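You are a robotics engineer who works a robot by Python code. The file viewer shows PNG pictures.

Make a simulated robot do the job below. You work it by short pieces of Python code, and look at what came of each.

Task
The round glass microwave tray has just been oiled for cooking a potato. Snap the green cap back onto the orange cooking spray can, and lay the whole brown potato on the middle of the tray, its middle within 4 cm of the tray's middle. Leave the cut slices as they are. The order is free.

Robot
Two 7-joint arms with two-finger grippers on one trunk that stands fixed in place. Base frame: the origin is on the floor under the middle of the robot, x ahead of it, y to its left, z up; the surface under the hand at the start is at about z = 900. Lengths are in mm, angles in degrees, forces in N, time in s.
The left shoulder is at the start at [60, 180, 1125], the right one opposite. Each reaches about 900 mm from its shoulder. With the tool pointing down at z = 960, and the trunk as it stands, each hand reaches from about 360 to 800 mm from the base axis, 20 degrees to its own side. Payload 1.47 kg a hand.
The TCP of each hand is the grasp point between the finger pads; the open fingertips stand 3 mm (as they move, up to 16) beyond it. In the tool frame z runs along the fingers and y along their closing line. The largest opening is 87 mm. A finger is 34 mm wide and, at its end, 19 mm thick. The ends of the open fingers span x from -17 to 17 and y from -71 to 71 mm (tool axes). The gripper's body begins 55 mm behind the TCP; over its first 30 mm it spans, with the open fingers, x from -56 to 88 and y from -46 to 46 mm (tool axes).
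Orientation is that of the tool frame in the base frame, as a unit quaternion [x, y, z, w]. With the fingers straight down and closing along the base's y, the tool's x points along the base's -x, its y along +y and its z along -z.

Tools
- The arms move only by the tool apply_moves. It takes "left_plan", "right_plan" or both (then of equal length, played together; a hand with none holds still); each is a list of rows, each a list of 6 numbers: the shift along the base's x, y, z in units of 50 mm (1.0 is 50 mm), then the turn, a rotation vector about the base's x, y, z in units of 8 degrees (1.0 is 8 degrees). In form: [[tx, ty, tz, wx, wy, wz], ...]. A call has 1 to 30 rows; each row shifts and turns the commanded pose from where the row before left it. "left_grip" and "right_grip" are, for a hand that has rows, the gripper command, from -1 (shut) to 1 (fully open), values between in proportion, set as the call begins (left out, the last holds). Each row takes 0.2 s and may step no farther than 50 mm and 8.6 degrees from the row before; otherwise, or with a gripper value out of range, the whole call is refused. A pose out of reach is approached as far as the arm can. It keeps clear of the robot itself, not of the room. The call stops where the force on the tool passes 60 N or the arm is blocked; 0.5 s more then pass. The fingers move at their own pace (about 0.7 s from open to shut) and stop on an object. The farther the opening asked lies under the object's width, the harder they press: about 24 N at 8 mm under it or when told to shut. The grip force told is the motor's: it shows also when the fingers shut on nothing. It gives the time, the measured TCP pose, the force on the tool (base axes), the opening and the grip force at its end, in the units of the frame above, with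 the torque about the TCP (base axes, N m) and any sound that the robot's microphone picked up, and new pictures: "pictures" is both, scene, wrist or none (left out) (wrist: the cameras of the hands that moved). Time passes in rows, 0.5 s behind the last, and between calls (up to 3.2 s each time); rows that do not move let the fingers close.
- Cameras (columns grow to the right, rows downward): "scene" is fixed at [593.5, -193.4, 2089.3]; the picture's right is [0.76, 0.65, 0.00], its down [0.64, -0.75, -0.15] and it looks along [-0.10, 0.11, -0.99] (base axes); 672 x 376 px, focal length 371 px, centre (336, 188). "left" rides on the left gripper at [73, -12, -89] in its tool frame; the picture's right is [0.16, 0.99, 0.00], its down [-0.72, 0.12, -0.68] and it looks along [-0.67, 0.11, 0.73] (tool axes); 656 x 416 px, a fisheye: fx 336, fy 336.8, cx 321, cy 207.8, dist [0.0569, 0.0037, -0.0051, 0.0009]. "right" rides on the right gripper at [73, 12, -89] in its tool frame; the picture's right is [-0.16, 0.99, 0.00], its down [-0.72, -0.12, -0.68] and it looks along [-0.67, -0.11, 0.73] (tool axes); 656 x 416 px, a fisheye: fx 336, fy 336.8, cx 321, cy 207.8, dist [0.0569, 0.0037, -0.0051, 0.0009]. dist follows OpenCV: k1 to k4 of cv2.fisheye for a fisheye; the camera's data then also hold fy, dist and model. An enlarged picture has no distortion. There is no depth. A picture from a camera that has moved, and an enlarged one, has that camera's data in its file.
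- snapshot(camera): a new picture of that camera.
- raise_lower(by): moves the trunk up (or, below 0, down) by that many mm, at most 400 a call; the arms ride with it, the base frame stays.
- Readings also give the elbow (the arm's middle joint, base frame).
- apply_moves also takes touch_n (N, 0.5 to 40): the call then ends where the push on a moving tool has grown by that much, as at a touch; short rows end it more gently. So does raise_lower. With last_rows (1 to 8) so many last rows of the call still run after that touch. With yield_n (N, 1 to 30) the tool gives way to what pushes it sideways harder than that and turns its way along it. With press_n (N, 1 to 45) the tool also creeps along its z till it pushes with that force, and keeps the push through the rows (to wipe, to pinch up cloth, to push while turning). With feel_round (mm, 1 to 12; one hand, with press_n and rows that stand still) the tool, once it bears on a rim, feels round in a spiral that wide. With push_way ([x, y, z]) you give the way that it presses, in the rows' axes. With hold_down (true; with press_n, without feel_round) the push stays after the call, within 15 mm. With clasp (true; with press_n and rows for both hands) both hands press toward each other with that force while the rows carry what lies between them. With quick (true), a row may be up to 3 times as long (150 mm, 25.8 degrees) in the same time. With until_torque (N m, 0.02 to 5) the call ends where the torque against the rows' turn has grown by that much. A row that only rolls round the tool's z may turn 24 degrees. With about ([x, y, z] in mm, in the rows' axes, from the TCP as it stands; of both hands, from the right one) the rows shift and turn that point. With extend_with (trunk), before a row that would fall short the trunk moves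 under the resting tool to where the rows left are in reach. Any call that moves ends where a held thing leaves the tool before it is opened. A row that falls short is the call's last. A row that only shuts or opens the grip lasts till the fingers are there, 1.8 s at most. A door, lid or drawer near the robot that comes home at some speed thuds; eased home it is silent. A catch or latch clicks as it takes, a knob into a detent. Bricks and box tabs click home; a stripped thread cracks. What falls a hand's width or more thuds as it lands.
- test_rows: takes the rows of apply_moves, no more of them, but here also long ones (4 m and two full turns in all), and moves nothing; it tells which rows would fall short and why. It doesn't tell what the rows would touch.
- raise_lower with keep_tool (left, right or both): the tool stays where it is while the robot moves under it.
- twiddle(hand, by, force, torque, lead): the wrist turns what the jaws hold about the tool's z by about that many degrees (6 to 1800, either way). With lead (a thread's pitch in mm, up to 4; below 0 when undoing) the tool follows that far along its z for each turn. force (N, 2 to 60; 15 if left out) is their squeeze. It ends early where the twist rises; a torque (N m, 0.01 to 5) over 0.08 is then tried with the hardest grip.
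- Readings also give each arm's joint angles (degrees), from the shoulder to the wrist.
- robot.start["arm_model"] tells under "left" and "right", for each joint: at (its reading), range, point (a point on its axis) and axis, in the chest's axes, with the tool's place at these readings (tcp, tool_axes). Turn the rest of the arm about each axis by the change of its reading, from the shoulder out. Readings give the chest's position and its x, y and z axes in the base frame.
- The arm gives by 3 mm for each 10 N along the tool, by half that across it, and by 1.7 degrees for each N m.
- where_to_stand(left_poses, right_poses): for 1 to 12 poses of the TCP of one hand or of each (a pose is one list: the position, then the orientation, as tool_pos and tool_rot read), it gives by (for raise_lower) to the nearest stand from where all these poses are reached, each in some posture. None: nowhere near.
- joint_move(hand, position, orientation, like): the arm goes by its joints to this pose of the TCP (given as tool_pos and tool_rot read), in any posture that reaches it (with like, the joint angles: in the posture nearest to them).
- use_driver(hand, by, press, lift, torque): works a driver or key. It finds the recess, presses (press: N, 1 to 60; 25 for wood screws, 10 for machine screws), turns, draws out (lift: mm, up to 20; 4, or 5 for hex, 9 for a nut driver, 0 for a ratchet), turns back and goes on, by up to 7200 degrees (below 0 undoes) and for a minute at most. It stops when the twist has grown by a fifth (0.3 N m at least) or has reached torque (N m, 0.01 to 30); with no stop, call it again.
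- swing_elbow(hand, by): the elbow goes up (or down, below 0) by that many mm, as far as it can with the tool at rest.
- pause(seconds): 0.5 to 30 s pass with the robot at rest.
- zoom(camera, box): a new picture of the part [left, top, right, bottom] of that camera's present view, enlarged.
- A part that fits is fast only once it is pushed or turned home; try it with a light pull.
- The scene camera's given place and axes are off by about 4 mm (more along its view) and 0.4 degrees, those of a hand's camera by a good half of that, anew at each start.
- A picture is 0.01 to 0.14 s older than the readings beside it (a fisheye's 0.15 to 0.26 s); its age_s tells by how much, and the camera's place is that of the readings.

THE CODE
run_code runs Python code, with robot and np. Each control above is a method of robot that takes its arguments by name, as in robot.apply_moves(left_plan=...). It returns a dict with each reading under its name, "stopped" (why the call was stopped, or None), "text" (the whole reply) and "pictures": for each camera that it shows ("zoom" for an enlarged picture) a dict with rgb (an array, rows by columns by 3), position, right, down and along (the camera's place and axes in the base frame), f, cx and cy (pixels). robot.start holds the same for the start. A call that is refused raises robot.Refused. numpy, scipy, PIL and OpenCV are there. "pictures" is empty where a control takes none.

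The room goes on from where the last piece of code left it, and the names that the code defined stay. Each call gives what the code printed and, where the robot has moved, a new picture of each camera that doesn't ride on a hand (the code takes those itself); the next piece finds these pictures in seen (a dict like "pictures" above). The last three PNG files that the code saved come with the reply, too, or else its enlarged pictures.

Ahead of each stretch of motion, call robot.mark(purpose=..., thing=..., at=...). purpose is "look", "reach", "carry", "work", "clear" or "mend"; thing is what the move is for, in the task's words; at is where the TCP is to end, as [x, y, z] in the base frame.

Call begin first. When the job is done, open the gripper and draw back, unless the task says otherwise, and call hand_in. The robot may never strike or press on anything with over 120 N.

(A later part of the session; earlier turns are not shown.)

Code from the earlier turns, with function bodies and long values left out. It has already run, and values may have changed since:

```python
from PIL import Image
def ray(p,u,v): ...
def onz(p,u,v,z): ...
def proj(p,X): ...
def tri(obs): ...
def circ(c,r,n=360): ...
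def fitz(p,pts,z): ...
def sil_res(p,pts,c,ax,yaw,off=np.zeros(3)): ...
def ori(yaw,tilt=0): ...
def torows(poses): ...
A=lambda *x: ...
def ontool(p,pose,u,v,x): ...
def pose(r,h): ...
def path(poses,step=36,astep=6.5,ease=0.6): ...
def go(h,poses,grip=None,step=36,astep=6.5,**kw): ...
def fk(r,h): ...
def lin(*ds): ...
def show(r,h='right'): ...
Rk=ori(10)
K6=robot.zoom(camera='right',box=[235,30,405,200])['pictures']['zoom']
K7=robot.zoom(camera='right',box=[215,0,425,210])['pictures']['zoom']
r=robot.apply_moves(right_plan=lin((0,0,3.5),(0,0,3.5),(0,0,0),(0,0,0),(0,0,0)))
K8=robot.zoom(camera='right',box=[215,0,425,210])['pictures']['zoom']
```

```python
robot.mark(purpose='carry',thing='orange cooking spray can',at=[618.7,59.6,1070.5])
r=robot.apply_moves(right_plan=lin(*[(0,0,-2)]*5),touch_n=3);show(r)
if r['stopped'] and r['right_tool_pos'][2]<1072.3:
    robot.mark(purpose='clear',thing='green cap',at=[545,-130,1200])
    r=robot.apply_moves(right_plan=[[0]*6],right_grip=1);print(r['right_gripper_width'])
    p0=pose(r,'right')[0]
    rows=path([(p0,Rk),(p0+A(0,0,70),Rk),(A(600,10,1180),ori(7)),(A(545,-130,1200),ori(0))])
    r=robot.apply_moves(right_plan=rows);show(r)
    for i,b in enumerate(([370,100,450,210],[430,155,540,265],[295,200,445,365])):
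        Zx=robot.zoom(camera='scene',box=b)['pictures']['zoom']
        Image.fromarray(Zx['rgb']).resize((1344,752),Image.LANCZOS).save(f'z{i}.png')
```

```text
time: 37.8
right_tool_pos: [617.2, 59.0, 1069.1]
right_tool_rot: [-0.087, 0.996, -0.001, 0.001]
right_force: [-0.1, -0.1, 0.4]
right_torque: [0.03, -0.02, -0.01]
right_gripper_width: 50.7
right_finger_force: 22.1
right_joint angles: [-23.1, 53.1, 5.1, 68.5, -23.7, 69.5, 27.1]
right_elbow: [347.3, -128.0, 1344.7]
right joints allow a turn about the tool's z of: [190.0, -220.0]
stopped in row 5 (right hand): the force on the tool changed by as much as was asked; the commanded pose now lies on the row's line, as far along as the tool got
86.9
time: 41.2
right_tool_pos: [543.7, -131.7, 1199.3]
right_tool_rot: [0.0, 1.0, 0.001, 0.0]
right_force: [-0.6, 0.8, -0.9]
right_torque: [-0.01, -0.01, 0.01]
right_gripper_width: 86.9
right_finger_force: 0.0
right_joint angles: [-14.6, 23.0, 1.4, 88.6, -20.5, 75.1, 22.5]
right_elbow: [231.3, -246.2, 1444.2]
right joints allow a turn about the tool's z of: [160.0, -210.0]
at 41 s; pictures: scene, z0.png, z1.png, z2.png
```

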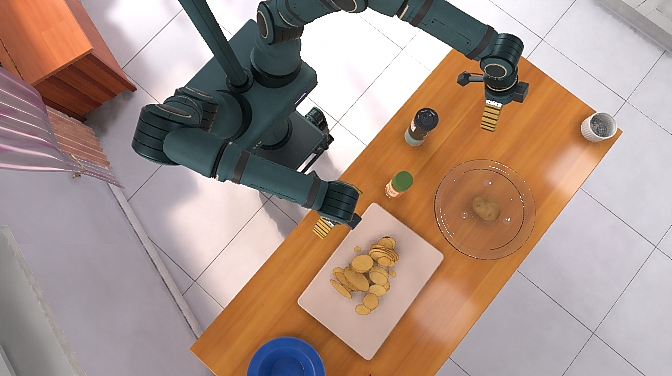

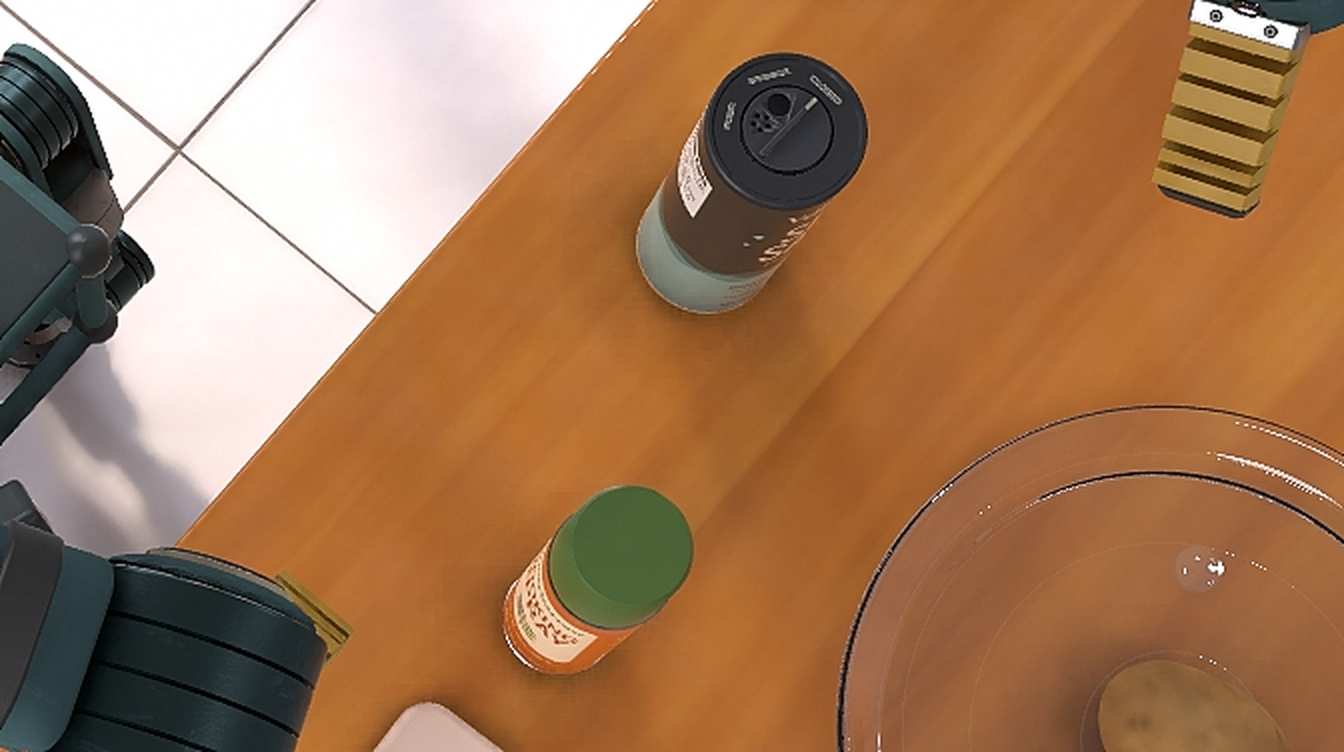

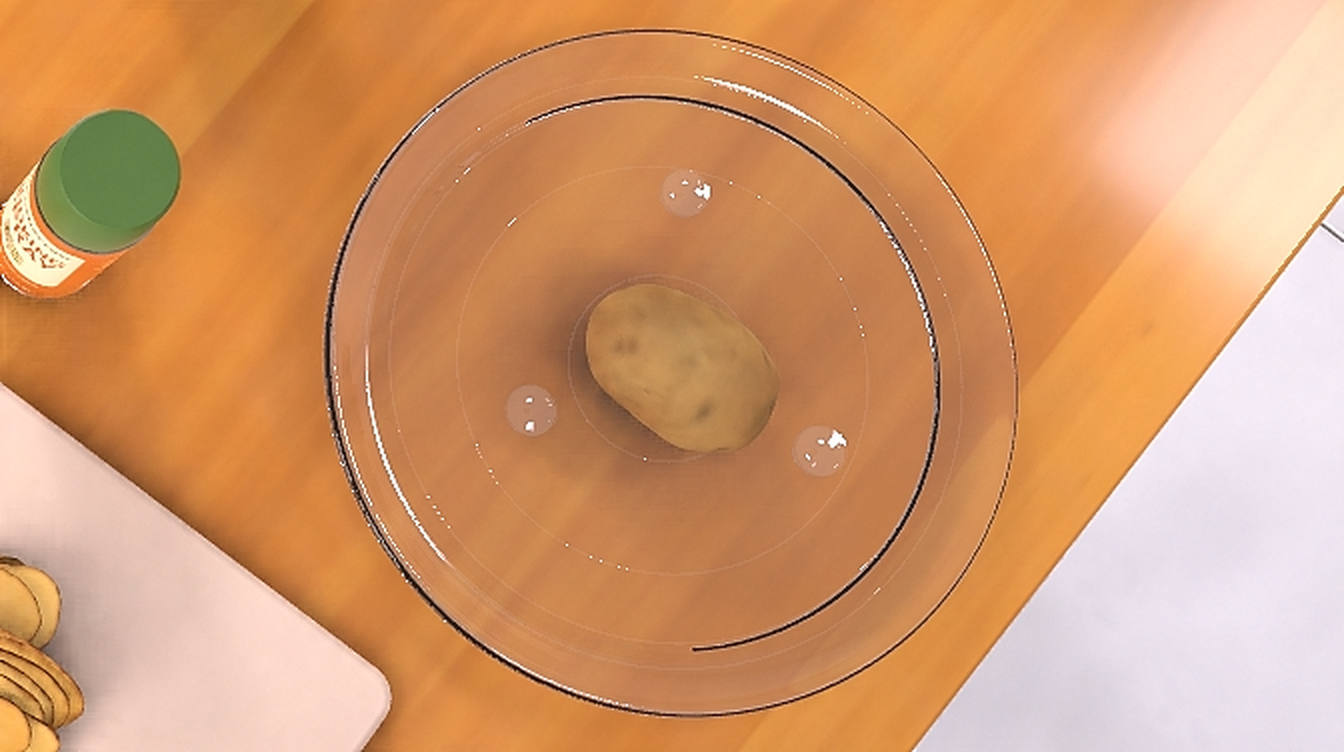

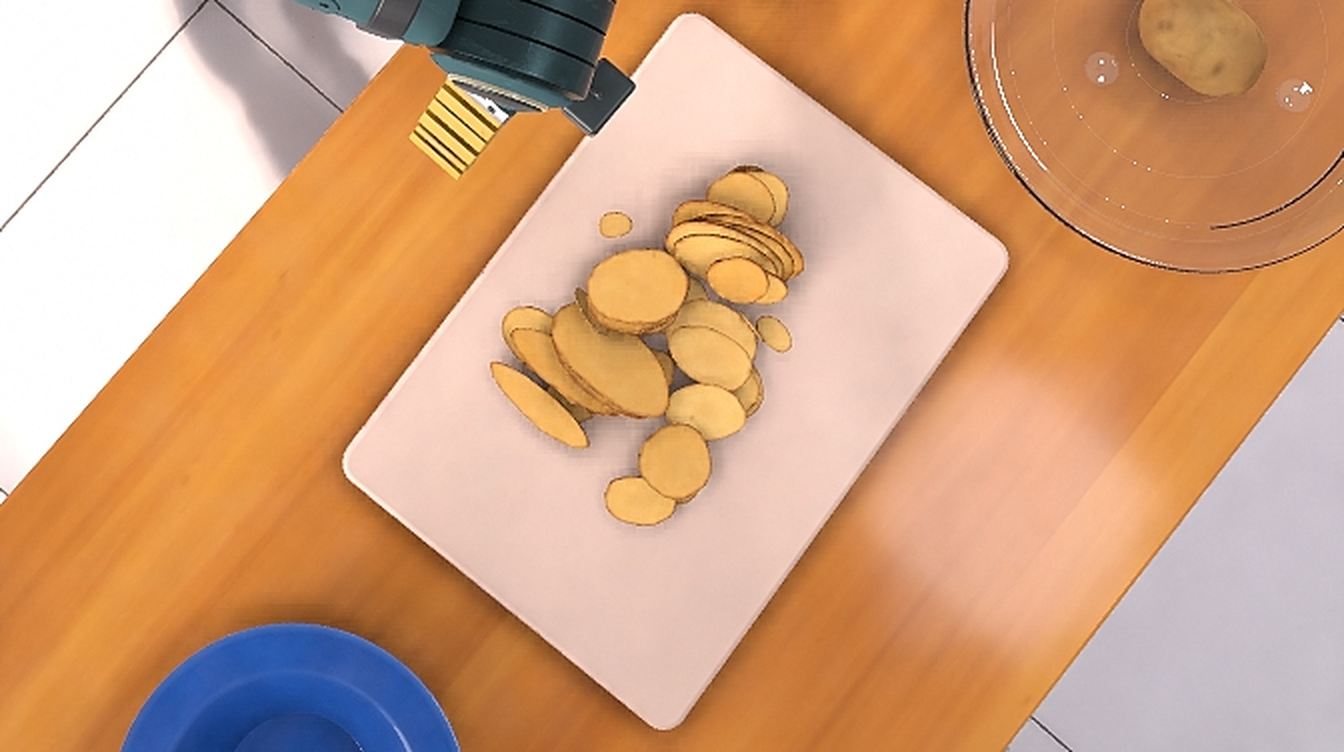

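Request:
hand_in()

```text
Handed in.
```

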